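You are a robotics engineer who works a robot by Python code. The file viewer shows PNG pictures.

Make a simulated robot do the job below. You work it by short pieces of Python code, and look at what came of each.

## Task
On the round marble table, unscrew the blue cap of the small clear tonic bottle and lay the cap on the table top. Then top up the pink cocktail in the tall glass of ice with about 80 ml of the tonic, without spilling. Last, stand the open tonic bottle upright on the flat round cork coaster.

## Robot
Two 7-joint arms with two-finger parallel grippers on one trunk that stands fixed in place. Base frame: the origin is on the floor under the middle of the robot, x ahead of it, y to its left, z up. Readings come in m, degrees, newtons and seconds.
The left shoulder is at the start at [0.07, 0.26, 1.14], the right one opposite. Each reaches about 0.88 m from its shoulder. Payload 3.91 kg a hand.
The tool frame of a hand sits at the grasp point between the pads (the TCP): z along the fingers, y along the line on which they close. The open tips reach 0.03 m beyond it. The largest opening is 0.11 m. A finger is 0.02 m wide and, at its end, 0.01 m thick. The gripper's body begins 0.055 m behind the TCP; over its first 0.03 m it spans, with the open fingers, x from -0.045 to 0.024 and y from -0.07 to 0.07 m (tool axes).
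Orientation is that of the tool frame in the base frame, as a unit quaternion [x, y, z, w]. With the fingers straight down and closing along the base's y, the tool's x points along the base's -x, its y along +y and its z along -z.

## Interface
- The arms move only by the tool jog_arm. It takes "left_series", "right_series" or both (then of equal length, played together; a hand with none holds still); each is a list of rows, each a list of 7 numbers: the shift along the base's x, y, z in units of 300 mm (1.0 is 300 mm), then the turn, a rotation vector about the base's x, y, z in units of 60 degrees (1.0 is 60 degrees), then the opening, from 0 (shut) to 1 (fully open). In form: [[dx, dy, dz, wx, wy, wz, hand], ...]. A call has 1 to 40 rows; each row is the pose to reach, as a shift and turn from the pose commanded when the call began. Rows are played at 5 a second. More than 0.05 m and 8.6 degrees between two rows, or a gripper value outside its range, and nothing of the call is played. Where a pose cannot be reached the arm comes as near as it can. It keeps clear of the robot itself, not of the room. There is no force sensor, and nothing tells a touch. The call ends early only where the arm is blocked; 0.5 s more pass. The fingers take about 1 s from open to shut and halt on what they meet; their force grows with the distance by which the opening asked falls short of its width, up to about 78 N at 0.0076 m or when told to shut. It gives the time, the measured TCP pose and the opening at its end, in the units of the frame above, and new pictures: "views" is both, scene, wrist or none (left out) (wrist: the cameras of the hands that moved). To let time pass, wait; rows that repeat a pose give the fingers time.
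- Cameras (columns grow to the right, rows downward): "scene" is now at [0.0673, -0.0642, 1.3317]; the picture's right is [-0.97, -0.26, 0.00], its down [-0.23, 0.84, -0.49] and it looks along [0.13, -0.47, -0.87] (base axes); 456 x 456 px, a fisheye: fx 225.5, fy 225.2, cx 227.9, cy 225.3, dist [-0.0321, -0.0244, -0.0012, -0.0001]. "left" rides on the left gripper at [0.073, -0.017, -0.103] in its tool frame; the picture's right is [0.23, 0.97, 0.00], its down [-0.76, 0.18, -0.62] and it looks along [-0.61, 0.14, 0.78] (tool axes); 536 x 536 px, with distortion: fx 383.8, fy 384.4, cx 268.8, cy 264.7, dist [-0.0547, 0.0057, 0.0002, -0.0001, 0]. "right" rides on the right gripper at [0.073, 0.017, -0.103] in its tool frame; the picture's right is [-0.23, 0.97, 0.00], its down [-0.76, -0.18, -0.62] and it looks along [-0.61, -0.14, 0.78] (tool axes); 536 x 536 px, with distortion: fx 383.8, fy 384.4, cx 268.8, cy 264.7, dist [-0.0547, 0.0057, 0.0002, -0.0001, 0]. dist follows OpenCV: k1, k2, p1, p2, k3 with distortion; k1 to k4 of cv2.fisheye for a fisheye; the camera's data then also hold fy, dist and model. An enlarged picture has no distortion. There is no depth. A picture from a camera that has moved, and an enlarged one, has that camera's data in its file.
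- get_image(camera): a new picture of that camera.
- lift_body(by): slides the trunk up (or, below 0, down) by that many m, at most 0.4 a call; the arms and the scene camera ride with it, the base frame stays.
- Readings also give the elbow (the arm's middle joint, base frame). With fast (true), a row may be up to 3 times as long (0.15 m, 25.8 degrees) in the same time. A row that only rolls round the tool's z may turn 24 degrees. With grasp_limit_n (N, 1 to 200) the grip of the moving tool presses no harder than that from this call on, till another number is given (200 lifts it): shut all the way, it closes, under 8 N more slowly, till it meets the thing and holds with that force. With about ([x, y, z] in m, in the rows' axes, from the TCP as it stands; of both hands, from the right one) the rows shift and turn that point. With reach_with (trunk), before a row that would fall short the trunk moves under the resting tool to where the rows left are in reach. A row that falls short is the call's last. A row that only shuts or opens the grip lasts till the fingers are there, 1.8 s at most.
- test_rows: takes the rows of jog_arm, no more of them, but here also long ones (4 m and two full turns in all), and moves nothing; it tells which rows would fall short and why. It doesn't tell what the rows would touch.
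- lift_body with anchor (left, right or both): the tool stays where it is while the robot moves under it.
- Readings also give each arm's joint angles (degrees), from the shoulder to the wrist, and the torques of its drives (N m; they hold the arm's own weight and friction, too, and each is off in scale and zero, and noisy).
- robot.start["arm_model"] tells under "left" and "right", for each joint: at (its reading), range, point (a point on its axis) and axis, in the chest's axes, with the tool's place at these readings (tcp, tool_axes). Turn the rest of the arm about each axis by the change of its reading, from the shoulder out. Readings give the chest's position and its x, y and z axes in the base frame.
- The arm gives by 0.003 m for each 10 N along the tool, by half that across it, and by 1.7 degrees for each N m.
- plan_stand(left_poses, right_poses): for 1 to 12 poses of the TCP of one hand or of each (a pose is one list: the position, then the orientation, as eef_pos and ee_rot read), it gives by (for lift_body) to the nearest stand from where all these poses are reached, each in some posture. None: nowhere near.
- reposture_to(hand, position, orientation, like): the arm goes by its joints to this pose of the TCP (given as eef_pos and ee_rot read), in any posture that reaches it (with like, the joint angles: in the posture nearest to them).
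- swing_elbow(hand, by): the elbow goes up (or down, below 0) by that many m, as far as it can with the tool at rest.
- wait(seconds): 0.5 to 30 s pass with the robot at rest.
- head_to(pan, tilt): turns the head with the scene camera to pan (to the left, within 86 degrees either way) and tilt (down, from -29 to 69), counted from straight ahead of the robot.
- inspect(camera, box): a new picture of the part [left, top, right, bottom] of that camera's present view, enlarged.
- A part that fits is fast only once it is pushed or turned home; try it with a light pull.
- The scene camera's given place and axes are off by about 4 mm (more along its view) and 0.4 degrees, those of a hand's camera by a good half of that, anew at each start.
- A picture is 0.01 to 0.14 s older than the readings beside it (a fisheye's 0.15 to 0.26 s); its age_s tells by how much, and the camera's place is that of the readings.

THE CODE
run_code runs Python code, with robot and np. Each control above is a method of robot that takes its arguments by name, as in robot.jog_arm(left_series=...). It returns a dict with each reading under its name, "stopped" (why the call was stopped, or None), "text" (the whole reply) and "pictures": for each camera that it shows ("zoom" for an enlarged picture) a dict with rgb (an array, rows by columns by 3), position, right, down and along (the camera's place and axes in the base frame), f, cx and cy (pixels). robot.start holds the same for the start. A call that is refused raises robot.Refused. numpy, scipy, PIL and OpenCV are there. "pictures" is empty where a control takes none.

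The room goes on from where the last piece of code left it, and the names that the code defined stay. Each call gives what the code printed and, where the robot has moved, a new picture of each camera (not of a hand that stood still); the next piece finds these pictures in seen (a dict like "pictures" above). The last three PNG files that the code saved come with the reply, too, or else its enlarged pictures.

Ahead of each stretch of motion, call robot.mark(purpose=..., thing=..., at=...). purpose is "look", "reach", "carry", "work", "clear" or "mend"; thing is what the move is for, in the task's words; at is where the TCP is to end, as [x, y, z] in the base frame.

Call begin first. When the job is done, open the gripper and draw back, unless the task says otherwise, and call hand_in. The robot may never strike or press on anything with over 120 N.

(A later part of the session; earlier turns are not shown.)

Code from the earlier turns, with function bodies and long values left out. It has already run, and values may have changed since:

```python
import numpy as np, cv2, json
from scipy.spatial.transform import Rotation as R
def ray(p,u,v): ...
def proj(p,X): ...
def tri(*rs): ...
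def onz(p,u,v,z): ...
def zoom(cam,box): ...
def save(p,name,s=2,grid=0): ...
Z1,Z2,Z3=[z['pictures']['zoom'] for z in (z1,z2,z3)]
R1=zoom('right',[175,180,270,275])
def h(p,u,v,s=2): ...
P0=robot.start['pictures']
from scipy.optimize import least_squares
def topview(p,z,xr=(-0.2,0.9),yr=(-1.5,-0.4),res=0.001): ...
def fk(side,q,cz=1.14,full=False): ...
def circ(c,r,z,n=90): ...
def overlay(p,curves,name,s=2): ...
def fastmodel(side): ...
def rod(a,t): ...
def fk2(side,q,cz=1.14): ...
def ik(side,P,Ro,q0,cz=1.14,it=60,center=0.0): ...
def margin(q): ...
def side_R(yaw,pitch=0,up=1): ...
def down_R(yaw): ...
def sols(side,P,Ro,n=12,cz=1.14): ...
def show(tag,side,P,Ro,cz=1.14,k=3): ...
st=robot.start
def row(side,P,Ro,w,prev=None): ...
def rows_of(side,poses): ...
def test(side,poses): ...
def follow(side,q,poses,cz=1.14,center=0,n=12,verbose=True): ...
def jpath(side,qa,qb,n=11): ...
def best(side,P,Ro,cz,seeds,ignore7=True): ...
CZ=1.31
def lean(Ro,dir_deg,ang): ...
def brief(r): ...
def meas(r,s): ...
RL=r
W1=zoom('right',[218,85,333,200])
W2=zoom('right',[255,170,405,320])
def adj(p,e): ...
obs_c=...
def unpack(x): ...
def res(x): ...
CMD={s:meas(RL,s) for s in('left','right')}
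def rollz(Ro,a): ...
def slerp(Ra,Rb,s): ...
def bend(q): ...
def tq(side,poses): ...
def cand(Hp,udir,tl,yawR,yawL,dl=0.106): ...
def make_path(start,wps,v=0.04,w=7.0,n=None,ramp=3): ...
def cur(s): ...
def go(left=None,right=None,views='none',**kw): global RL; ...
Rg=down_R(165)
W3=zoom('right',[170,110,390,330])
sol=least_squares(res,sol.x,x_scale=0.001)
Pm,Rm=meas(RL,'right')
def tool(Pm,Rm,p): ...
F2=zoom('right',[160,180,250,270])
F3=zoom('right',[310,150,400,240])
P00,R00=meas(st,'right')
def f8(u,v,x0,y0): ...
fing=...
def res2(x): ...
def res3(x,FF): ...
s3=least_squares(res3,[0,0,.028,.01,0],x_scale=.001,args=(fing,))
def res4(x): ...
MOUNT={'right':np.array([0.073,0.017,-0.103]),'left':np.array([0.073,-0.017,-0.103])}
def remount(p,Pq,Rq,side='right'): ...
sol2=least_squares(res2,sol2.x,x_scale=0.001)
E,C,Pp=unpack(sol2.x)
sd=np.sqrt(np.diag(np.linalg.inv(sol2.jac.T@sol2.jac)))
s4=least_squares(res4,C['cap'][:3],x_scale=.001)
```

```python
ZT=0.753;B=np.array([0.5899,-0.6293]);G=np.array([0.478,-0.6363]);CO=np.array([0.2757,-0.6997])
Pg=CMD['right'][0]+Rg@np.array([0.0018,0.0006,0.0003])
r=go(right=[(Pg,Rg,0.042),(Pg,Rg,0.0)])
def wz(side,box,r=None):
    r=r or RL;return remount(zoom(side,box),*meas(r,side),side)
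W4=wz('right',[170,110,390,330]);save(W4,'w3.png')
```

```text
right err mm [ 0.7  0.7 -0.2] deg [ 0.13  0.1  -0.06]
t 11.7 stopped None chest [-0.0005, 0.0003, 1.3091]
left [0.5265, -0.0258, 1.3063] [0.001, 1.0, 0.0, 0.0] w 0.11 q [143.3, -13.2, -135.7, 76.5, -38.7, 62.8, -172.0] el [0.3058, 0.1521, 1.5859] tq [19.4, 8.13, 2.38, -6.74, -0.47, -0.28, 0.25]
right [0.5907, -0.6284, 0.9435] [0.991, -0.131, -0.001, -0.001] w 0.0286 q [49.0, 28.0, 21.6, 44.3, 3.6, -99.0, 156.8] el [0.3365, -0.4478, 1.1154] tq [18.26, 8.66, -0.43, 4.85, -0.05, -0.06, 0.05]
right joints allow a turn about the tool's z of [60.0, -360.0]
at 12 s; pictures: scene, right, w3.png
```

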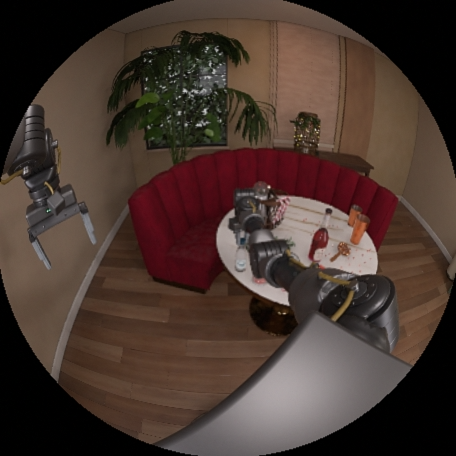

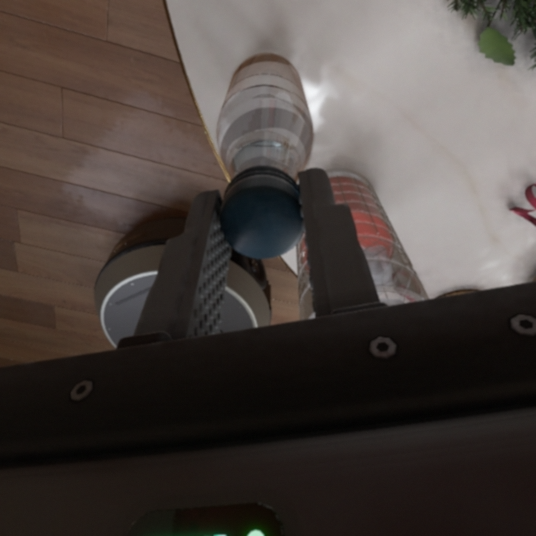

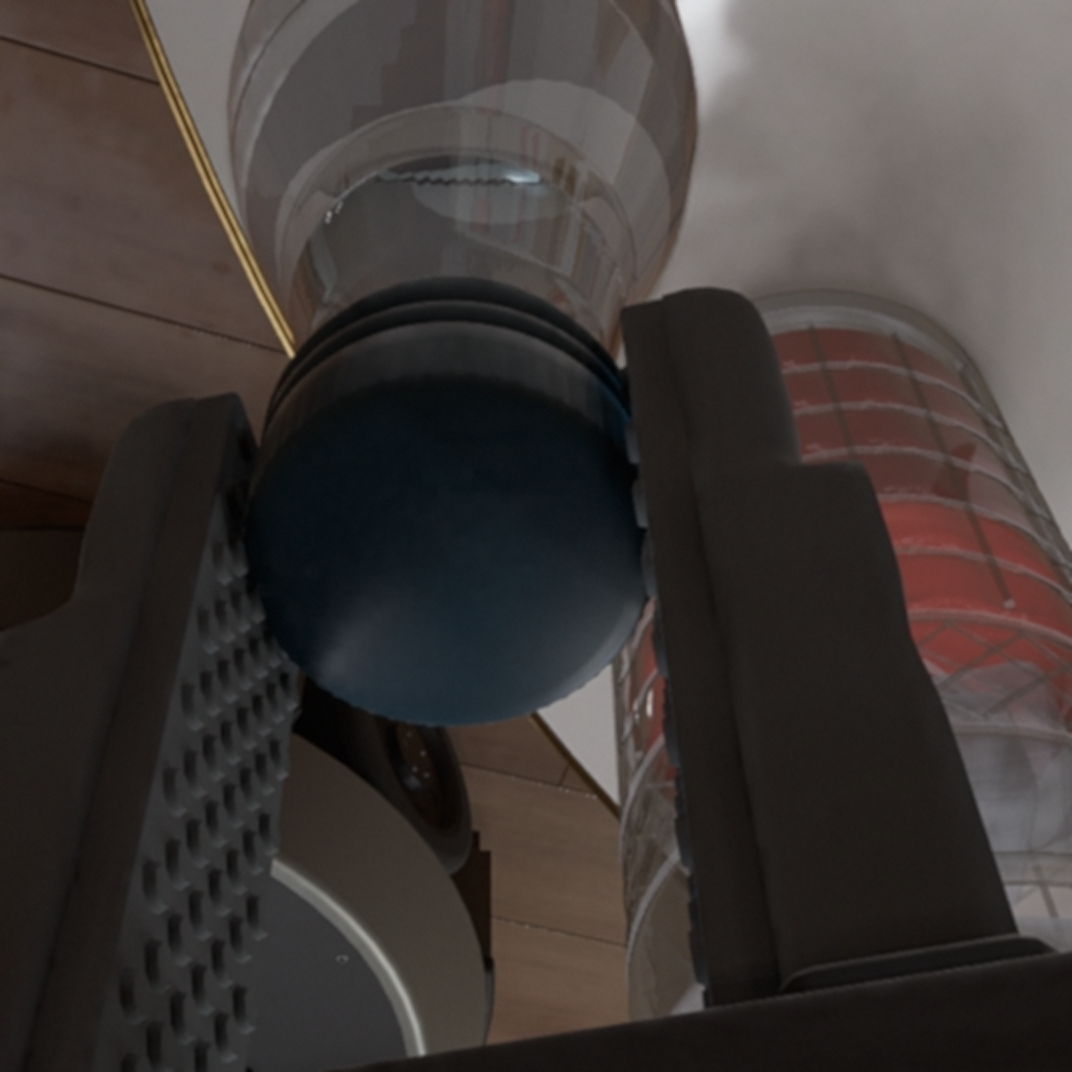

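```python
qR=np.array(RL['right_joint angles'])
HC=((.565,-.065,.94),32,27,165,-65)
HP,HR,HPl,HRl=cand(*HC)
carry=[(Pg+[0.002,0.006,0.028],lean(Rg,-20,1),0),([0.625,-0.52,0.98],lean(Rg,-20,10),0),([0.635,-0.29,0.965],lean(Rg,0,21),0),(HP,HR,0)]
pr=make_path(cur('right'),carry,v=0.03,ramp=4)
Lpre=HPl-HRl[:,2]*0.095
pl=make_path(cur('left'),[([0.53,0.09,1.08],slerp(CMD['left'][1],HRl,0.55),0.1),(Lpre,HRl,0.085)],v=0.035,w=7)
print(len(pr),len(pl))
n=max(len(pr),len(pl));pl=pl+[pl[-1]]*(n-len(pl));pr=pr+[pr[-1]]*(n-len(pr))
print(robot.test_rows(left_series=rows_of('left',pl),right_series=rows_of('right',pr))['text'])
print(np.array([np.r_[a[0],b[0],a[0]+a[1][:,2]*0.19] for a,b in zip(pr,pl)]).round(3))
print(tq('right',[pr[3],pr[8],pr[14],pr[-1]]+[(HP,rollz(HR,-a),0) for a in range(30,331,30)]))
```

```text
25 20
every row is in reach
[[ 0.59  -0.629  0.947  0.527 -0.022  1.303  0.59  -0.629  0.757]
 [ 0.591 -0.628  0.958  0.527 -0.011  1.292  0.592 -0.628  0.768]
 [ 0.593 -0.62   0.973  0.527  0.006  1.274  0.597 -0.622  0.783]
 [ 0.602 -0.597  0.977  0.527  0.025  1.251  0.613 -0.601  0.787]
 [ 0.613 -0.57   0.979  0.527  0.041  1.228  0.63  -0.577  0.79 ]
 [ 0.621 -0.542  0.98   0.527  0.056  1.204  0.646 -0.552  0.792]
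 [ 0.626 -0.514  0.98   0.528  0.068  1.18   0.658 -0.525  0.793]
 [ 0.628 -0.485  0.979  0.528  0.078  1.154  0.668 -0.498  0.794]
 [ 0.63  -0.456  0.978  0.529  0.085  1.129  0.676 -0.47   0.795]
 [ 0.631 -0.427  0.976  0.529  0.089  1.102  0.684 -0.44   0.794]
 [ 0.633 -0.398  0.974  0.53   0.09   1.076  0.69  -0.41   0.793]
 [ 0.634 -0.369  0.972  0.532  0.089  1.048  0.694 -0.379  0.792]
 [ 0.634 -0.34   0.969  0.535  0.088  1.02   0.698 -0.347  0.791]
 [ 0.635 -0.312  0.967  0.539  0.084  0.991  0.701 -0.315  0.789]
 [ 0.635 -0.283  0.964  0.544  0.079  0.961  0.703 -0.281  0.787]
 [ 0.633 -0.254  0.962  0.549  0.073  0.93   0.703 -0.248  0.785]
 [ 0.628 -0.225  0.959  0.555  0.064  0.898  0.699 -0.214  0.783]
 [ 0.621 -0.198  0.956  0.56   0.054  0.872  0.692 -0.18   0.781]
 [ 0.612 -0.17   0.953  0.564  0.048  0.856  0.684 -0.147  0.779]
 [ 0.601 -0.143  0.95   0.565  0.046  0.851  0.674 -0.114  0.777]
 [ 0.59  -0.117  0.947  0.565  0.046  0.851  0.663 -0.082  0.775]
 [ 0.579 -0.094  0.944  0.565  0.046  0.851  0.652 -0.054  0.773]
 [ 0.571 -0.078  0.942  0.565  0.046  0.851  0.644 -0.035  0.772]
 [ 0.567 -0.068  0.94   0.565  0.046  0.851  0.64  -0.023  0.771]
 [ 0.565 -0.065  0.94   0.565  0.046  0.851  0.638 -0.019  0.771]]
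every row is in reach
at 12 s; pictures: scene
```

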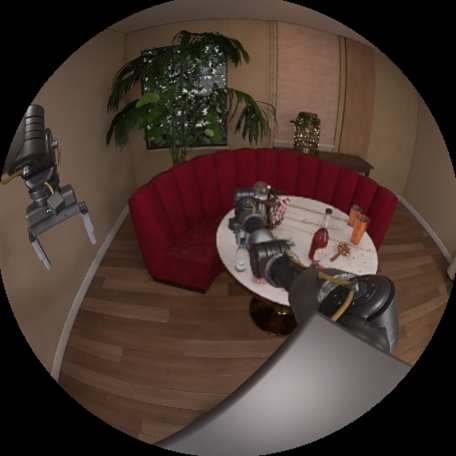

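```python
robot.mark(purpose='carry',thing='tonic bottle, to the left hand that holds it for unscrewing',at=HP.tolist())
pl=make_path(cur('left'),[([0.53,0.09,1.08],slerp(CMD['left'][1],HRl,0.55),0.1),(Lpre,HRl,0.085)],v=0.035,w=7,n=len(pr))
r=go(left=pl,right=pr)
```

```text
left err mm [ 0.7  2.3 -0. ] deg [0.16 0.1  0.04]
right err mm [ 0.3 -0.3  1.9] deg [-0.05  0.02 -0.02]
t 17.5 stopped None chest [-0.0001, 0.0005, 1.3089]
left [0.5653, 0.0482, 0.8508] [0.51, -0.519, 0.65, 0.22] w 0.0852 q [45.4, 24.0, -104.1, 63.5, 32.8, 25.4, -143.0] el [0.3209, 0.3897, 1.0547] tq [19.92, 1.42, 6.15, 2.31, 1.42, 0.1, 0.28]
right [0.5653, -0.0653, 0.9419] [0.964, -0.127, 0.18, -0.148] w 0.0286 q [28.1, -5.3, -36.2, 95.1, 69.0, -100.3, 166.3] el [0.2694, -0.2055, 0.9933] tq [15.88, -4.08, 0.84, 5.53, -0.62, 0.42, 0.14]
left joints allow a turn about the tool's z of [50.0, -360.0]
right joints allow a turn about the tool's z of [10.0, -90.0]
at 18 s; pictures: scene, right, left
```

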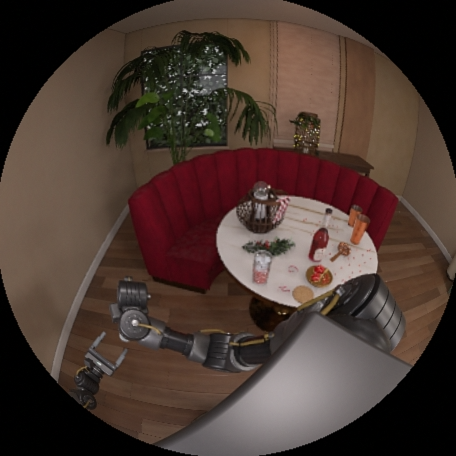

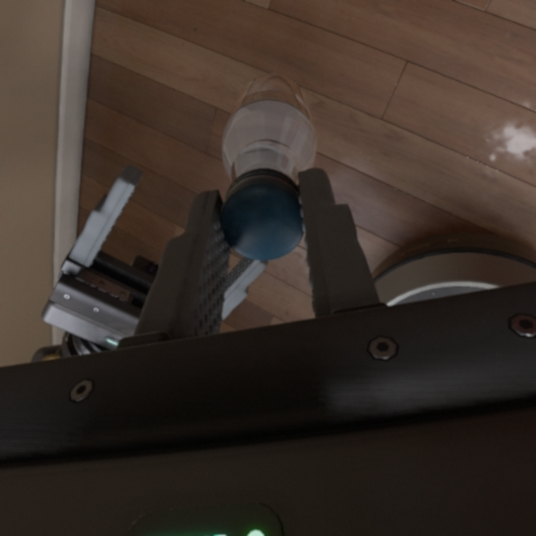

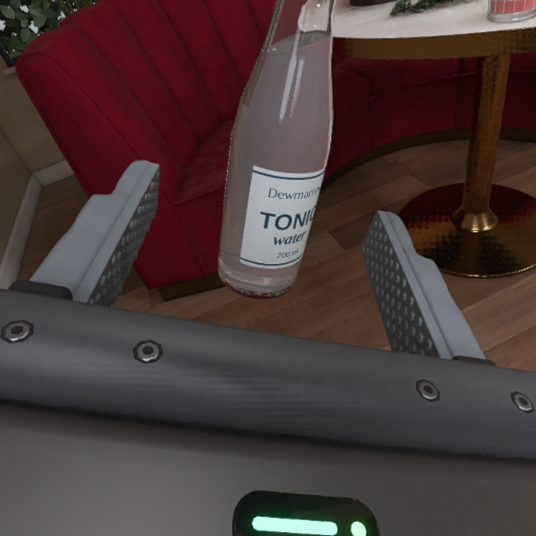

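```python
L1=wz('left',[120,0,430,310]);save(L1,'l1.png')
W5=wz('right',[170,60,380,270]);save(W5,'w5.png')
RH=RL
print(tq('right',[(HP,rollz(HR,-a),0) for a in range(20,481,20)]))
```

```text
every row is in reach
at 18 s; pictures: scene, l1.png, w5.png
```

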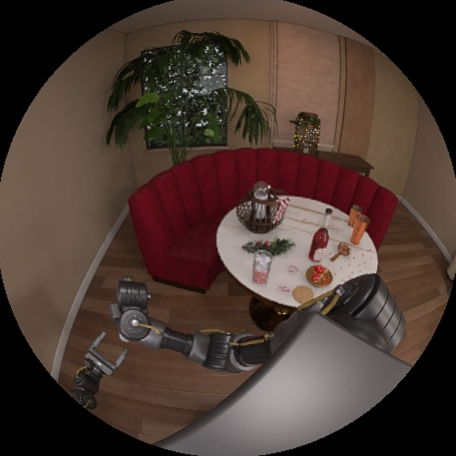

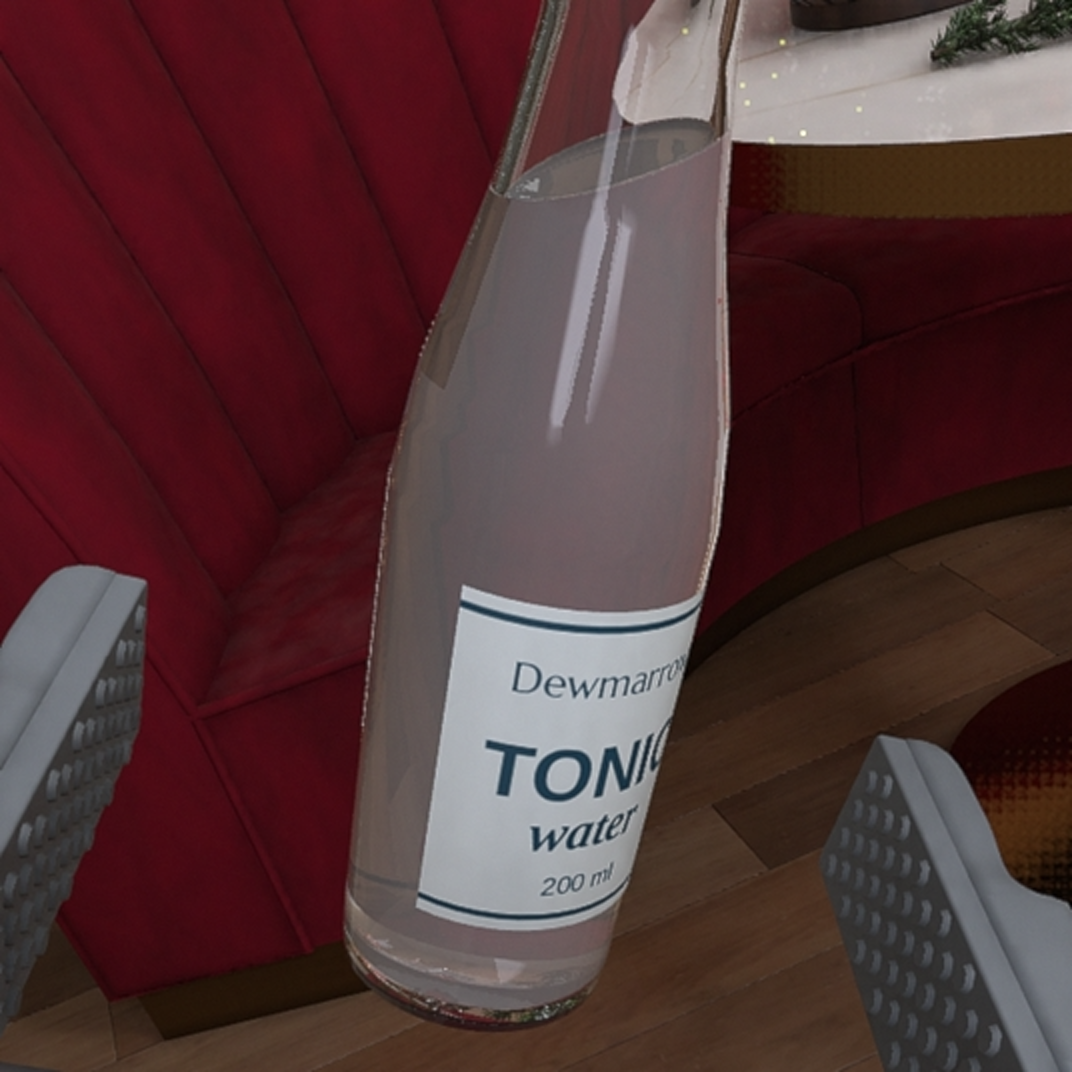

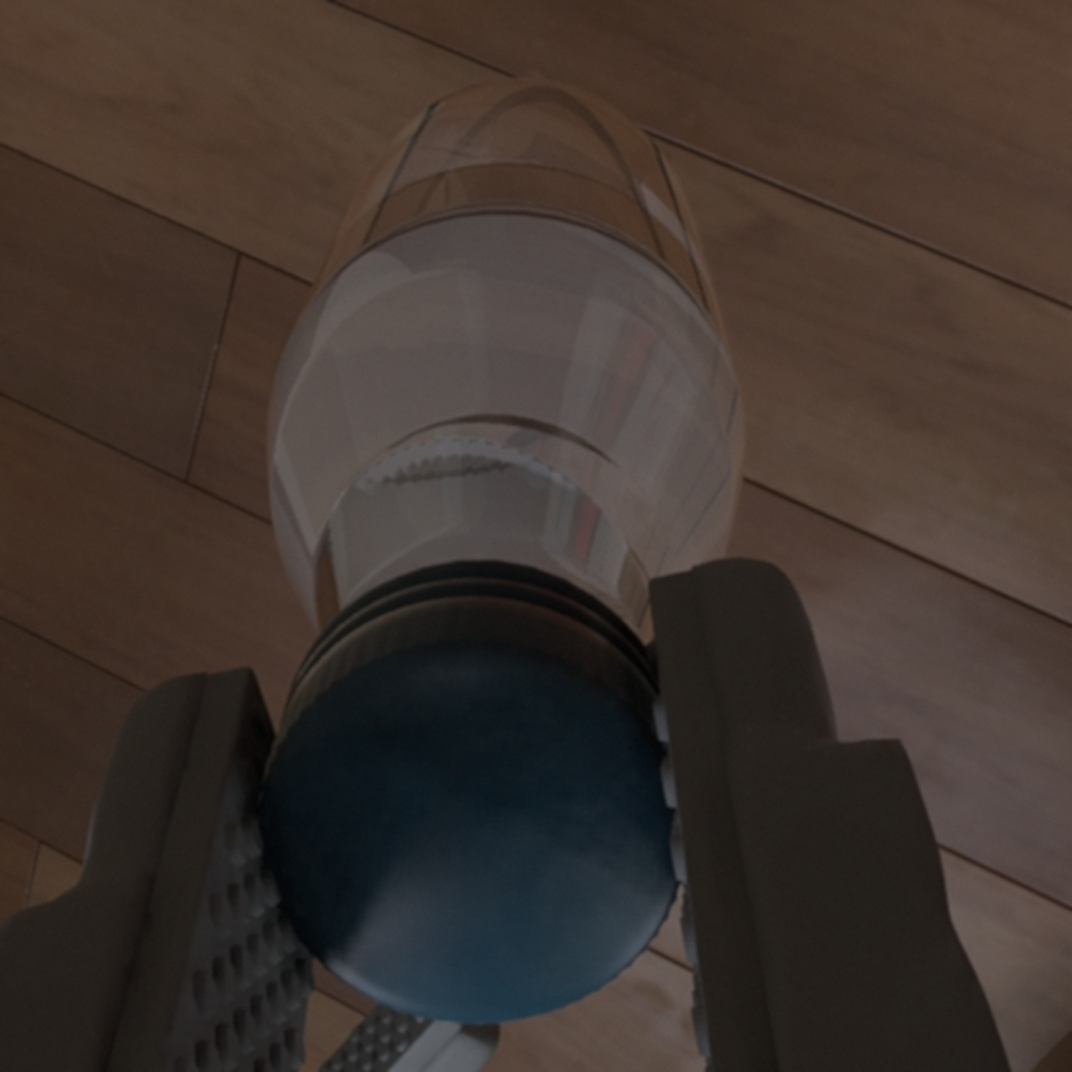

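```python
PL_,RL_=meas(RH,'left');PR_,RR_=meas(RH,'right')
def u2(u,v): return ((u+.5)/2-.5,(v+.5)/2-.5)
fingL=[(L1,PL_,RL_,0.0852,-1,1,u2(146,580)),(L1,PL_,RL_,0.0852,1,1,u2(878,735)),(L1,PL_,RL_,0.0852,1,-1,u2(820,860))]
def resL(e):
    out=[]
    for p,Pq,Rq,w,sy,sx,uv in fingL:
        o,d=ray(adj(p,e),*uv);X=tool(Pq,Rq,[sx*0.0098,sy*(w/2+0.001),0.0284]);out+=list(np.cross(X-o,d)/0.0004)
    return np.r_[out,e[:3]/0.0016,e[3:]/np.radians(.2)]
sL=least_squares(resL,np.zeros(6),x_scale=.001);E['l']=sL.x;print(sL.x,sL.fun.round(1))
silL=[(541,2),(520,90),(497,170),(468,250),(435,320),(410,390),(392,455),(384,520),(374,620),(362,740),(347,890),
      (742,2),(736,70),(732,140),(729,230),(730,320),(731,400),(726,480),(715,555),(693,635),(660,755),(620,900)]
def axis_of(x):
    Rb=RR_@R.from_rotvec([x[2],x[3],0]).as_matrix();c=tool(PR_,RR_,[x[0],x[1],0.021]);a=-Rb[:,2]
    return c-a*(HB-0.009),a     # base centre, up axis
HB=0.1775
def closest(o,d,b,a):
    n=np.cross(d,a);n/=np.linalg.norm(n);dist=(o-b)@n
    s=np.linalg.lstsq(np.c_[d,-a],b-o,rcond=None)[0];return dist,s[1]
L1a=adj(L1,E['l']);W5a=adj(W5,E['r'])
def circ_res(p,pts,b,a,hh,rr):
    out=[]
    for uv in pts:
        o,d=h(p,*uv);c=b+a*hh;X=o+d*((c-o)@a)/(d@a);out.append(np.linalg.norm(X-c)-rr)
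    return out
def resB(x):
    b,a=axis_of(x);out=[]
    for uv in silL[8:11]+silL[19:]:
        out.append(abs(closest(*h(L1a,*uv),b+x[5:8],a)[0])-x[4])
    for i in range(0,8): 
        dl,hl=closest(*h(L1a,*silL[i]),b+x[5:8],a)
        rr=np.array([closest(*h(L1a,*s),b+x[5:8],a) for s in silL[11:]]);
        if rr[:,1].min()<hl<rr[:,1].max(): out.append(0.5*(dl+np.interp(hl,rr[::-1,1],rr[::-1,0])))
        else: out.append(0)
    out+=circ_res(W5a,[(262,820),(480,1020),(470,642),(320,965),(630,962),(320,700),(620,700)],b,a,HB,0.0153)
    out+=circ_res(W5a,[(530,75),(450,92),(610,105)],b,a,0.002,0.025)
    out+=[abs(closest(*h(W5a,*uv),b,a)[0])-x[4] for uv in[(350,205),(700,240)]]
    out+=list(x[5:8]*0.2)
    return np.array(out)/0.0004
sb=least_squares(resB,[0,0,0,0,0.026,0,0,0],x_scale=[.001,.001,.01,.01,.001,.001,.001,.001]);print(sb.x,np.degrees(sb.x[2:4]),sb.fun.round(1))
b,a=axis_of(sb.x);print(b,a,np.degrees(np.arccos(a[2])))
print(np.array([closest(*h(L1a,*s),b+sb.x[5:8],a) for s in silL]))
print('in left tool: axis',RL_.T@a,'point',RL_.T@(b+sb.x[5:8]+a*0.085-PL_))
```

```text
[ 0.0004 -0.0008 -0.0039  0.0006  0.0005  0.0009] [ 0.5  0.8 -0.4  0.4 -0.4  0.7 -0.8 -0.2 -0.   0.3 -0.5 -2.4  0.2  0.1
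  0.3]
[-0.0001  0.0004 -0.0123 -0.0742  0.0259 -0.0007  0.0012  0.0001] [-0.7029 -4.25  ] [ 0.5  0.1 -0.4  0.8  0.4 -0.3 -1.2 -0.3  0.4  0.8  0.  -0.2 -0.4  0.1
 -0.9 -0.9 -0.2  0.1 -0.8 -0.8 -0.7  0.7  0.4 -0.5 -0.6 -0.4 -0.4  0.6
  0. ]
[ 0.6262 -0.0185  0.7687] [-0.3144 -0.2498  0.9158] 23.674523393270256
[[-0.0134  0.1484]
 [-0.0145  0.1387]
 [-0.0161  0.1291]
 [-0.0186  0.1188]
 [-0.022   0.1091]
 [-0.0244  0.099 ]
 [-0.0261  0.0892]
 [-0.0262  0.079 ]
 [-0.0261  0.062 ]
 [-0.026   0.0393]
 [-0.0258  0.0066]
 [ 0.0118  0.1526]
 [ 0.0129  0.1455]
 [ 0.0144  0.1379]
 [ 0.0168  0.1276]
 [ 0.0199  0.1166]
 [ 0.0228  0.1063]
 [ 0.0251  0.095 ]
 [ 0.0264  0.0835]
 [ 0.0263  0.0699]
 [ 0.0261  0.0473]
 [ 0.0258  0.0159]]
in left tool: axis [ 0.9973 -0.0649  0.0343] point [0.0046 0.0062 0.0928]
at 18 s; pictures: none, as the robot has not moved
```

```python
off=(PR_-HP)+sb.x[5:8]-(PL_-CMD['left'][0])*0.5
Lh=HP+HR[:,2]*0.1095+off*0.8
print(off,Lh)
robot.mark(purpose='reach',thing='tonic bottle, to hold it against the cap',at=Lh.tolist())
pl=make_path(cur('left'),[(Lh,HRl,0.08)],v=0.025,ramp=2)
r=go(left=pl+[(Lh,HRl,0.0)])
W6=wz('right',[170,60,380,270]);save(W6,'w6.png')
```

```text
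[-0.0008 -0.0002  0.002 ] [ 0.6066 -0.0388  0.844 ]
left err mm [-2.8  0.1 -0.8] deg [-0.05  0.28 -0.53]
t 20.6 stopped None chest [0.0009, -0.0003, 1.3089]
left [0.6038, -0.0387, 0.8432] [0.508, -0.52, 0.649, 0.225] w 0.0522 q [44.9, 8.4, -99.8, 43.7, 28.8, 29.8, -140.6] el [0.3315, 0.2863, 1.0337] tq [24.3, -0.48, 7.32, 1.05, 2.57, -0.62, 0.36]
right [0.5664, -0.0635, 0.9436] [0.963, -0.122, 0.186, -0.153] w 0.0286 q [27.7, -6.0, -35.2, 95.6, 68.9, -99.5, 164.9] el [0.2671, -0.201, 0.989] tq [13.26, -2.57, 0.79, 3.96, -0.13, -0.15, 0.41]
left joints allow a turn about the tool's z of [70.0, -360.0]
at 21 s; pictures: scene, left, w6.png
```

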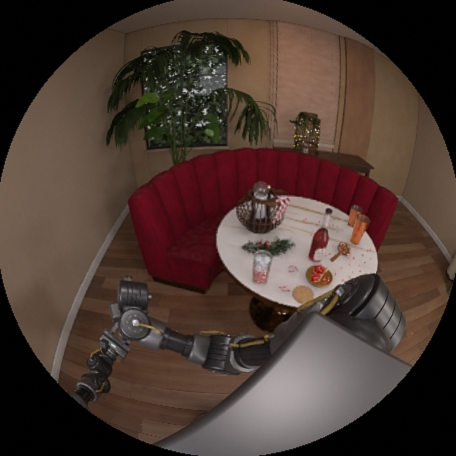

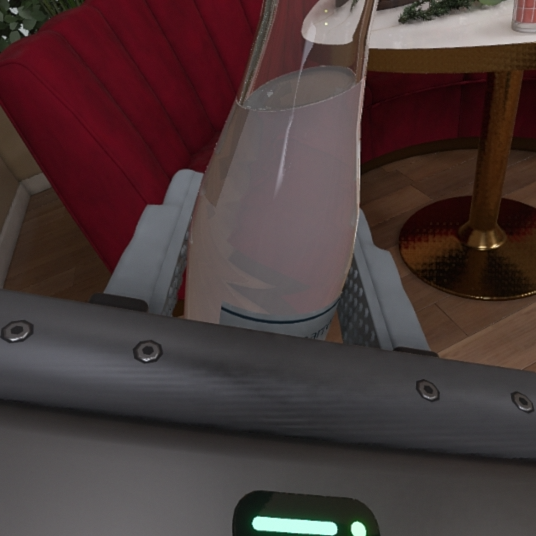

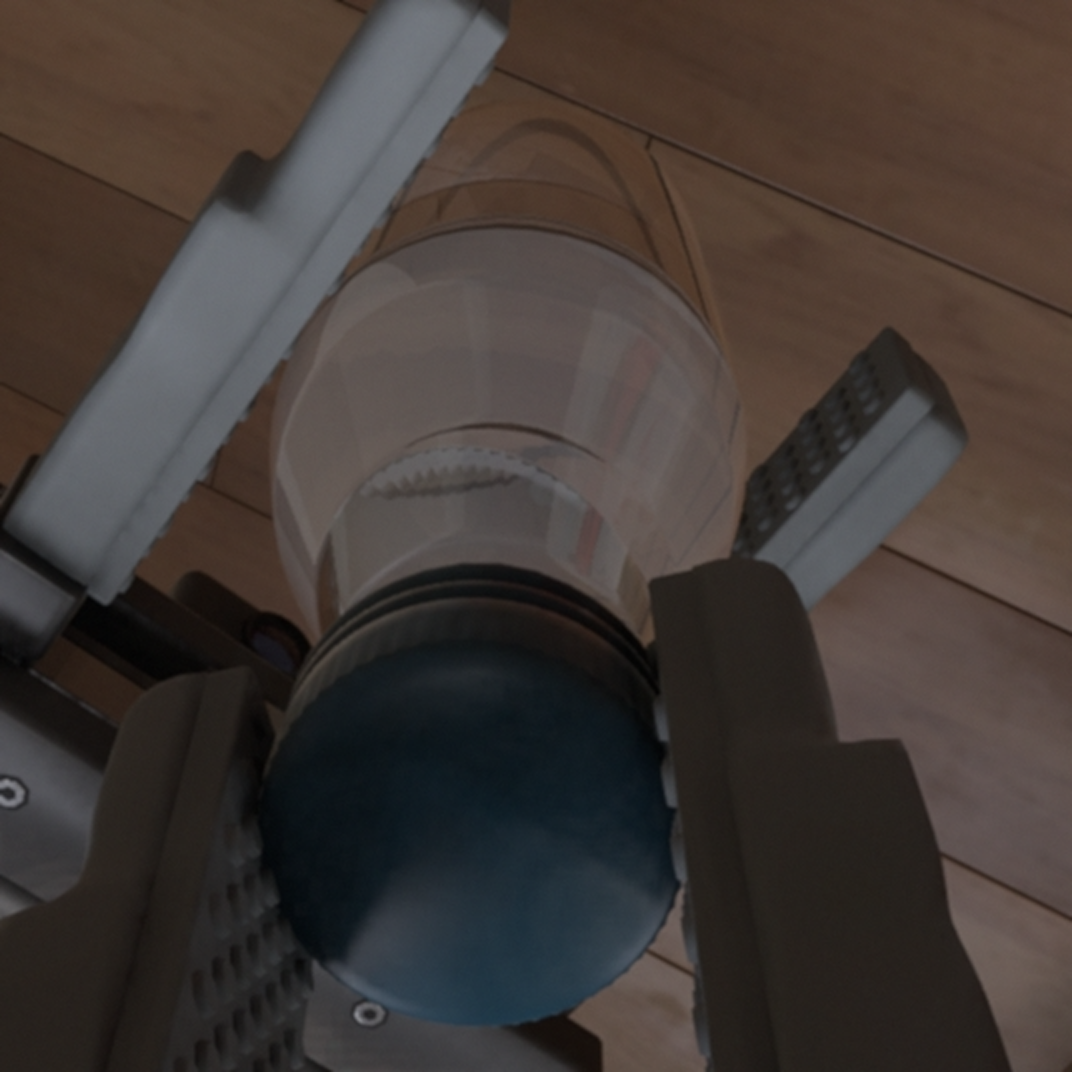

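```python
L2=wz('left',[120,0,450,330]);save(L2,'l2.png')
W7=wz('right',[205,70,335,200]);im=W7['rgb'].astype(float);save((255*np.clip(im/150,0,1)**0.9).astype(np.uint8),'w7.png')
```

```text
at 21 s; pictures: l2.png, w7.png
```

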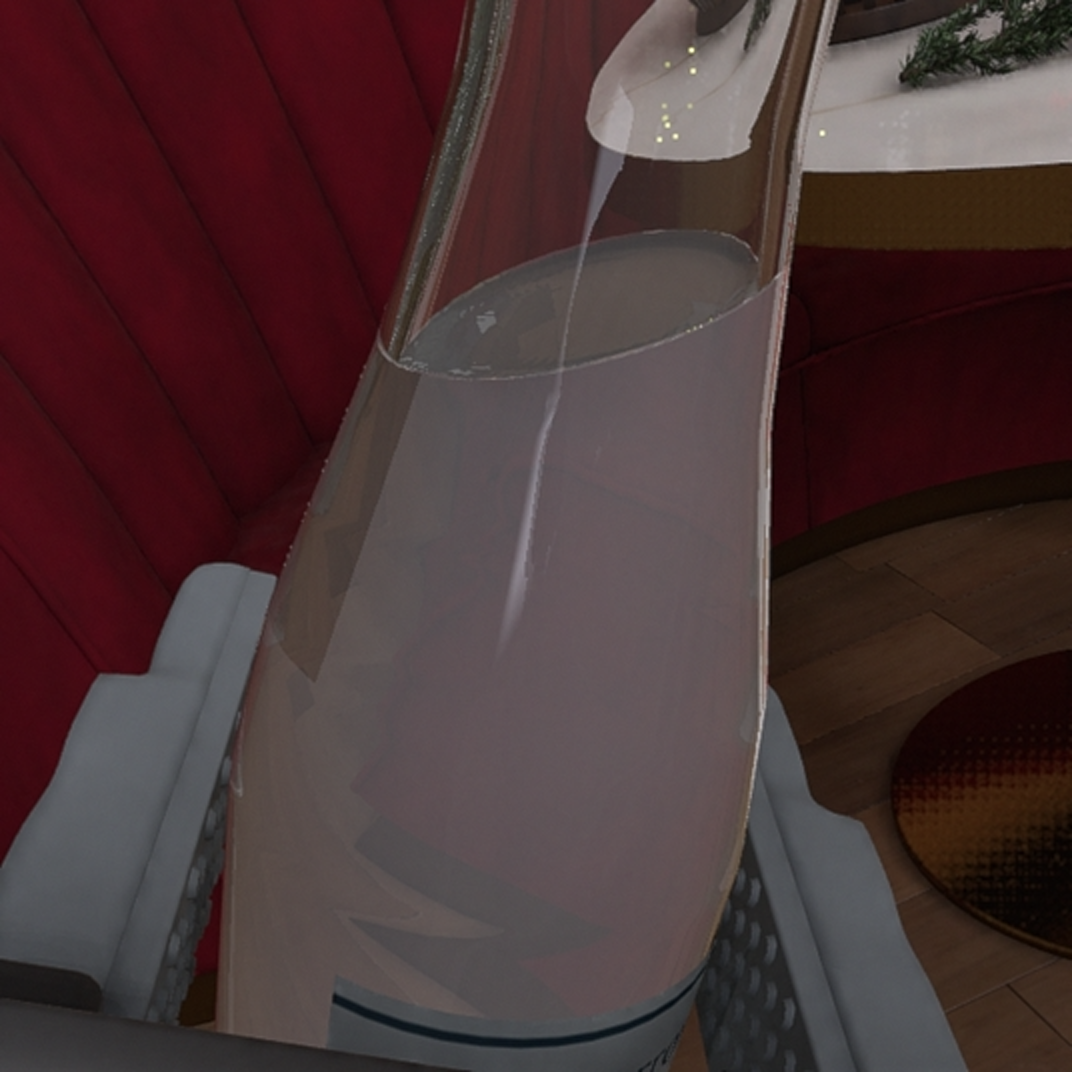

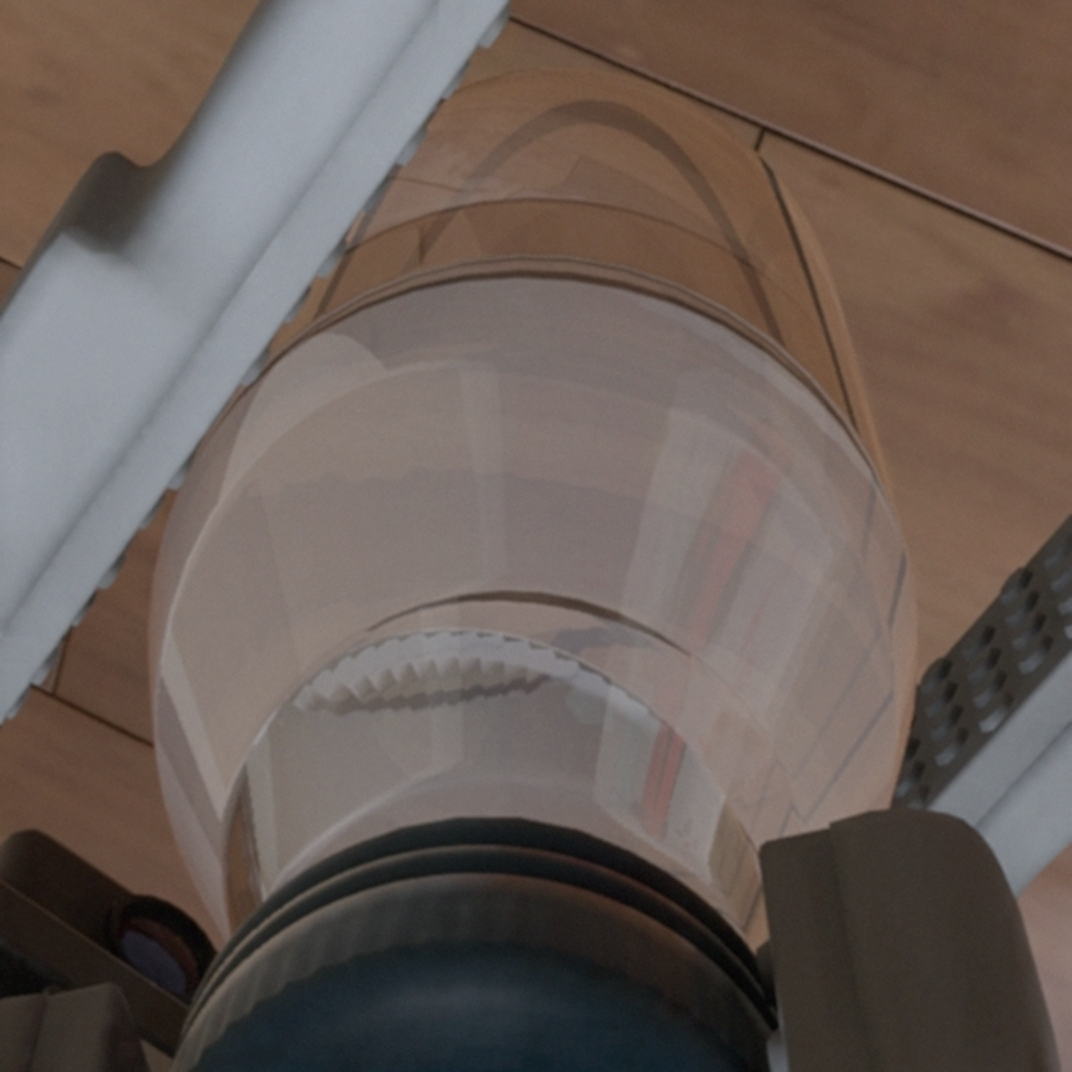

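```python
PL_,RL_=meas(RL,'left');PR_,RR_=meas(RL,'right')
prof_h=np.array([0,0.003,0.086,0.095,0.099,0.1063,0.1091,0.1166,0.1188,0.1276,0.1291,0.138,0.1455,0.1526,0.16,0.176])
prof_r=np.array([0.023,0.026,0.026,0.0251,0.0244,0.0228,0.022,0.0197,0.0189,0.0166,0.0163,0.0144,0.013,0.0122,0.012,0.012])
def sil_res(o,d,b,a):
    _,h0=closest(o,d,b,a);s0=(b+a*h0-o)@d
    X=o+np.outer(s0+np.linspace(-.03,.03,121),d)-b;hh=X@a;rad=np.linalg.norm(X-np.outer(hh,a),axis=1)
    return (rad-np.interp(hh,prof_h,prof_r)).min()
silL2=[(466,2),(445,130),(415,240),(378,338),(328,460),(288,555),(252,670),(228,820),(217,1020),
       (840,2),(812,120),(797,220),(782,330),(773,450),(771,580),(767,700),(747,835),(712,950),(675,1068)]
L2a=adj(L2,E['l']);W6a=adj(W6,E['r']);W7a=adj(W7,E['r'])
def resB2(x):
    b,a=axis_of(x)
    out=[sil_res(*h(L2a,*uv),b+x[4:7],a) for uv in silL2]
    out+=circ_res(W6a,[(262,820),(480,1025),(470,642),(320,968),(630,965),(320,700),(620,700)],b,a,HB,0.0153)
    out+=[sil_res(*h(W7a,*uv),b,a) for uv in[(560,68),(450,92),(690,98),(760,150),(830,280),(885,470),(916,630),(150,640),(175,830)]]
    out+=list(x[4:7]*0.3)
    return np.array(out)/0.0004
sb2=least_squares(resB2,[0,0,0,-0.08,0,0,0],x_scale=[.001,.001,.01,.01,.001,.001,.001],diff_step=None);print(sb2.x,np.degrees(sb2.x[2:4]),sb2.fun.round(1))
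b,a=axis_of(sb2.x);print(b,a,np.degrees(np.arccos(a[2])))
print('in left tool: axis',RL_.T@a,'base',RL_.T@(b+sb2.x[4:7]-PL_),'pt',RL_.T@(b+sb2.x[4:7]+a*0.08-PL_))
print('right cmd z',CMD['right'][1][:,2],'meas z',RR_[:,2],'left cmd x',CMD['left'][1][:,0],'meas',RL_[:,0], 'ang',np.degrees(np.arccos(-a@HR[:,2])))
print('right dev',(PR_-HP),np.degrees(HR.T@R.from_matrix(RR_@HR.T).as_rotvec()))
```

```text
[ 0.0002  0.003   0.0334 -0.1263  0.0008  0.0001  0.001 ] [ 1.9162 -7.237 ] [  2.1  -0.1  -0.9  -0.    0.2   0.2   0.    0.2  -0.5   2.4   1.5   1.
   0.1  -0.2  -0.5  -0.8  -1.   -1.2  -0.5   6.3   2.4  -3.4   7.2  -3.7
   2.6  -8.7 -38.  -25.8   9.2  20.1  11.4   3.8   1.3   1.1   3.3   0.6
   0.1   0.7]
[ 0.6223 -0.0081  0.7715] [-0.2845 -0.3147  0.9056] 25.101980144567573
in left tool: axis [ 0.992  -0.058   0.1119] base [-0.0778  0.0047 -0.0155] pt [ 0.0016  0.0001 -0.0066]
right cmd z [ 0.385   0.2406 -0.891 ] meas z [ 0.3955  0.2492 -0.884 ] left cmd x [-0.385  -0.2406  0.891 ] meas [-0.3828 -0.2362  0.8931] ang 7.204848052574428
right dev [0.0014 0.0015 0.0036] [ 0.703   0.5206 -0.5349]
at 21 s; pictures: none, as the robot has not moved
```

```python
def sil_res(o,d,b,a):
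    hh=np.linspace(0,0.176,705);s=(hh-(o-b)@a)/(d@a)
    if abs(d@a)<0.3:
        _,h0=closest(o,d,b,a);s=(b+a*h0-o)@d+np.linspace(-.03,.03,241)
    X=o+np.outer(s,d)-b;hh=X@a;rad=np.linalg.norm(X-np.outer(hh,a),axis=1)
    return (rad-np.interp(hh,prof_h,prof_r)).min()
sb2=least_squares(resB2,[0,0,0,-0.08,0,0,0],x_scale=[.001,.001,.01,.01,.001,.001,.001]);print(sb2.x,np.degrees(sb2.x[2:4]),sb2.fun.round(1))
b,a=axis_of(sb2.x);print(b,a,np.degrees(np.arccos(a[2])))
print('in left tool: axis',RL_.T@a,'base',RL_.T@(b+sb2.x[4:7]-PL_),'pt',RL_.T@(b+sb2.x[4:7]+a*0.08-PL_))
print('ang to cmd',np.degrees(np.arccos(-a@HR[:,2])))
```

```text
[-0.0003  0.     -0.0092 -0.0932 -0.0008  0.0012  0.0002] [-0.5243 -5.3378] [ 1.7 -0.2 -1.  -0.   0.5  0.3 -0.1 -0.1 -0.3  0.9  0.3  0.2 -0.4 -0.2
 -0.1 -0.3 -0.3 -0.2  1.2 -1.  -0.7 -0.1 -0.1 -0.8 -0.7 -0.4 -0.1 -0.3
  0.5  0.5 -0.7  0.2  0.3  0.2  0.7 -0.6  0.9  0.1]
[ 0.6264 -0.0132  0.7711] [-0.3083 -0.2668  0.9131] 24.062614257002952
in left tool: axis [ 0.9966 -0.0591  0.0582] base [-0.0789  0.0047 -0.0107] pt [ 0.0008 -0.     -0.0061]
ang to cmd 4.8170279433799035
at 21 s; pictures: none, as the robot has not moved
```

```python
xb=sb2.x
a_t=-R.from_rotvec([xb[2],xb[3],0]).as_matrix()[:,2];c_t=np.array([xb[0],xb[1],0.021])
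P0r,R0r=meas(RH,'right')          # unstressed reading of the right hand
a_u=R0r@a_t;c_u=P0r+R0r@c_t;b_u=c_u-a_u*(HB-0.009)+xb[4:7]
Rl0=CMD['left'][1];al=Rl0.T@a_u
Rl1=rollz(Rl0,np.degrees(np.arctan2(al[1],al[0])))
Pl1=b_u+a_u*0.0792+Rl1[:,2]*0.0061-np.array([0.0004,0.001,0])
print('left shift',Pl1-CMD['left'][0],'roll',np.degrees(np.arctan2(al[1],al[0])),Rl1.T@a_u)
a_c=HR@a_t;c_c=HP+HR@c_t
def screw(ang,lift):
    Q=rod(a_c,np.radians(ang));return (c_c+Q@(HP-c_c)+a_c*lift,Q@HR,0)
steps=[1,4,8,11]+[14]*25+[12,9,5]
angs=np.cumsum(steps);print(angs[-1],len(angs))
pr=[screw(t,0.0025*t/360) for t in angs]
pl=[(CMD['left'][0]+(Pl1-CMD['left'][0])*s,slerp(Rl0,Rl1,s),0) for s in(0.5,1)];pl+=[pl[-1]]*(len(pr)-2)
print(robot.test_rows(left_series=rows_of('left',pl),right_series=rows_of('right',pr))['text'])
```

```text
left shift [-0.0055 -0.0036 -0.0032] roll -4.470213074661753 [0.9986 0.     0.0521]
400 32
right hand would fall short: row 16, 17, 18, 19, 20, 21, 22, 23, 24, 25, 26, 27, 28 (row 16: the arm would meet the robot's body; short by 0.001 m and 17.0 degrees; another posture of the arm reaches the last pose; with reach_with the robot looks for a place from which the rows are in reach)
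at 21 s; pictures: scene
```

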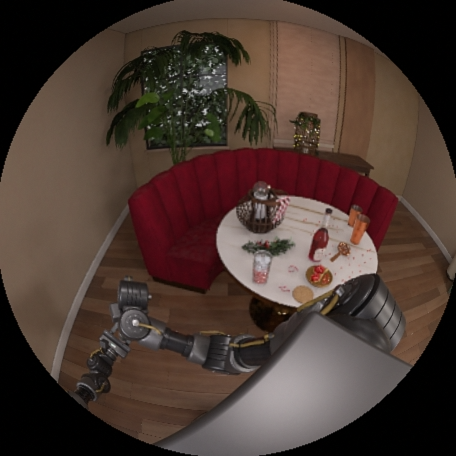

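```python
def unscrew_rows(dl,ddir,angs,shift=np.zeros(3)):
    pr=[];pl=[]
    for i,t in enumerate(angs):
        s=min(1,(i+1)/8);s=s*s*(3-2*s);Q=lean(np.eye(3),ddir,dl*s)
        P,Ro,_=screw(t,0.0025*t/360);pr.append((c_c+Q@(P-c_c)+shift*s,Q@Ro,0))
        s2=min(1,(i+1)/2);P=CMD['left'][0]+(Pl1-CMD['left'][0])*s2;Ro=slerp(Rl0,Rl1,s2)
        pl.append((c_c+Q@(P-c_c)+shift*s,Q@Ro,0))
    return pl,pr,Q
for dl,dd in((4,10),(6,10),(8,10),(8,-10),(10,0)):
    pl,pr,Q=unscrew_rows(dl,dd,angs)
    print(dl,dd,'tilt %.1f'%np.degrees(np.arccos((Q@a_c)[2])),robot.test_rows(left_series=rows_of('left',pl),right_series=rows_of('right',pr))['text'][:230])
```

```text
4 10 tilt 26.7 right hand would fall short: row 5, 6, 16, 17, 18, 19, 20, 21, 22, 23, 24, 25, 26, 27, 28 (row 5: the arm would meet the robot's body; short by 0.0 m and 11.0 degrees; another posture of the arm reaches the last pose; with reach_w
6 10 tilt 28.5 right hand would fall short: row 4, 5, 6, 7, 8, 9, 10, 11, 12, 13, 14, 15, 16, 17, 18, 19, 20, 21, 22, 23, 24, 25, 26, 27, 28, 29, 30, 31, 32 (row 4: the arm would meet the robot's body; short by 0.001 m and 5.0 degrees; another p
8 10 tilt 30.3 right hand would fall short: row 5, 6, 7, 8, 9, 10, 11, 12, 13, 14, 15, 16, 17, 18, 19, 20, 21, 22, 23, 24, 25, 26, 27, 28, 29, 30, 31, 32 (row 5: the arm would meet the robot's body; short by 0.001 m and 14.0 degrees; another pos
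8 -10 tilt 28.9 right hand would fall short: row 5, 6, 7, 8, 9, 10, 11, 12, 13, 14, 15, 16, 28, 29, 30, 31, 32 (row 5: the arm would meet the robot's body; short by 0.001 m and 7.0 degrees; another posture of the arm reaches the last pose; with r
10 0 tilt 31.4 right hand would fall short: row 4, 5, 6, 7, 8, 9, 10, 11, 12, 13, 14, 15, 16, 17, 18, 19, 20, 21, 22, 23, 24, 25, 26, 27, 28, 29, 30, 31, 32 (row 4: the arm would meet the robot's body; short by 0.001 m and 8.0 degrees; another p
at 21 s; pictures: scene
```

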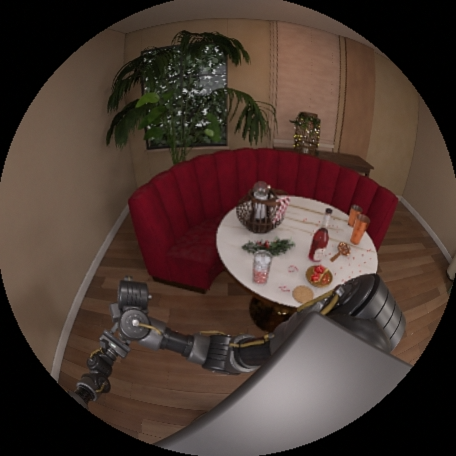

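```python
qL=np.array(RL['left_joint angles']);qR=np.array(RL['right_joint angles'])
for dl,dd,sh in((5,20,(0.015,-0.01,0)),(6,30,(0.02,-0.01,0)),(8,30,(0.02,-0.015,0.005)),(4,20,(0.02,-0.005,-0.005)),(8,45,(0.015,-0.02,0.0)),(9,20,(0.025,-0.015,0.01))):
    pl,pr,Q=unscrew_rows(dl,dd,angs,np.array(sh))
    ql,e,_=ik('left',pl[-1][0],pl[-1][1],qL,CZ)
    print(dl,dd,sh,'tilt %.1f'%np.degrees(np.arccos((Q@a_c)[2])),ql.round(0),robot.test_rows(left_series=rows_of('left',pl),right_series=rows_of('right',pr))['text'][:200])
```

```text
5 20 (0.015, -0.01, 0) tilt 27.9 [  44.    3.  -97.   33.   28.   35. -140.] right hand would fall short: row 5, 6, 7, 8, 9, 10, 11, 12, 13, 14, 15, 16, 17, 18, 19, 20, 21, 22, 23, 24, 25, 26, 28, 29, 30, 31, 32 (row 5: the arm would meet the robot's body; short by 0.003 m and
6 30 (0.02, -0.01, 0) tilt 29.1 [  45.    3.  -97.   33.   28.   34. -141.] right hand would fall short: row 4, 5, 6, 7, 8, 9, 10, 11, 12, 13, 14, 15, 16, 17, 18, 19, 20, 21, 22, 23, 24, 25, 26, 27, 28, 29, 30, 31, 32 (row 4: the arm would meet the robot's body; short by 0.00
8 30 (0.02, -0.015, 0.005) tilt 31.1 [  46.    3.  -99.   35.   28.   32. -142.] right hand would fall short: row 4, 5, 6, 7, 8, 9, 10, 11, 12, 13, 14, 15, 16, 17, 18, 19, 20, 21, 22, 23, 24, 25, 26, 27, 28, 29, 30, 31, 32 (row 4: the arm would meet the robot's body; short by 0.00
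4 20 (0.02, -0.005, -0.005) tilt 27.0 [  44.    1.  -95.   28.   27.   38. -139.] right hand would fall short: row 5, 6, 7, 8, 9, 10, 11, 12, 13, 14, 15, 16, 17, 18, 19, 20, 21, 22, 23, 24, 25, 26, 27, 28, 29, 30, 31, 32 (row 5: the arm would meet the robot's body; short by 0.005 m
8 45 (0.015, -0.02, 0.0) tilt 31.2 [  47.    5. -101.   39.   27.   28. -142.] right hand would fall short: row 4, 5, 6, 7, 8, 9, 10, 11, 12, 13, 14, 15, 16, 17, 18, 19, 20, 21, 22, 23, 24, 25, 26, 27, 28, 29, 30, 31, 32 (row 4: the arm would meet the robot's body; short by 0.00
9 20 (0.025, -0.015, 0.01) tilt 31.8 [  46.    1.  -97.   30.   28.   36. -142.] right hand would fall short: row 4, 5, 6, 7, 8, 9, 10, 11, 12, 13, 14, 15, 16, 17, 18, 19, 20, 21, 22, 23, 24, 25, 26, 27, 28, 29, 30, 31, 32 (row 4: the arm would meet the robot's body; short by 0.00
at 21 s; pictures: scene
```

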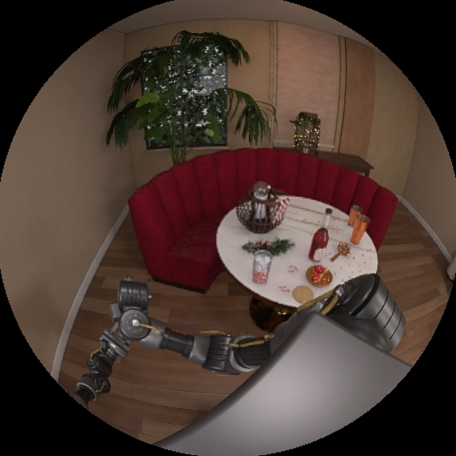

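```python
robot.mark(purpose='mend',thing='blue cap, which sits askew in the fingers',at=HP.tolist())
Rl2=HRl@rod(np.array([0,1.,0]),np.radians(3.3))
Pl2=HP+HR[:,2]*0.1103+off*0.8+Rl2[:,2]*0.0061
print(Pl2-CMD['left'][0])
Pl0,Rl0=CMD['left']
r=go(right=[(HP,HR,0.045)]*3,left=[(Pl0,Rl0,0),((Pl0+Pl2)/2,slerp(Rl0,Rl2,.5),0),(Pl2,Rl2,0)])
L3=wz('left',[120,0,450,330]);save(L3,'l2.png')
W8=wz('right',[170,50,380,260]);im=W8['rgb'].astype(float);save((255*np.clip(im/150,0,1)**0.9).astype(np.uint8),'w7.png')
```

```text
[ 0.0028 -0.0054 -0.0007]
left err mm [0.3 1.6 1.2] deg [ 0.03  0.37 -0.21]
right err mm [0.4 0.  0.8] deg [-0.05  0.02 -0.02]
t 22.4 stopped None chest [0.0008, -0.0003, 1.3089]
left [0.6097, -0.0426, 0.8445] [0.491, -0.512, 0.663, 0.238] w 0.0522 q [43.3, 4.7, -96.4, 35.5, 29.8, 37.4, -139.9] el [0.3291, 0.2612, 1.0282] tq [23.38, -4.09, 5.58, 2.26, 2.21, 0.42, 0.3]
right [0.5654, -0.065, 0.9408] [0.964, -0.127, 0.18, -0.148] w 0.0447 q [28.2, -5.4, -36.1, 95.0, 69.0, -100.3, 166.2] el [0.2677, -0.2083, 0.9925] tq [13.67, -4.18, 1.04, 4.05, -0.44, 0.28, 0.08]
left joints allow a turn about the tool's z of [50.0, -360.0]
right joints allow a turn about the tool's z of [10.0, -90.0]
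at 22 s; pictures: scene, right, left, l2.png, w7.png
```

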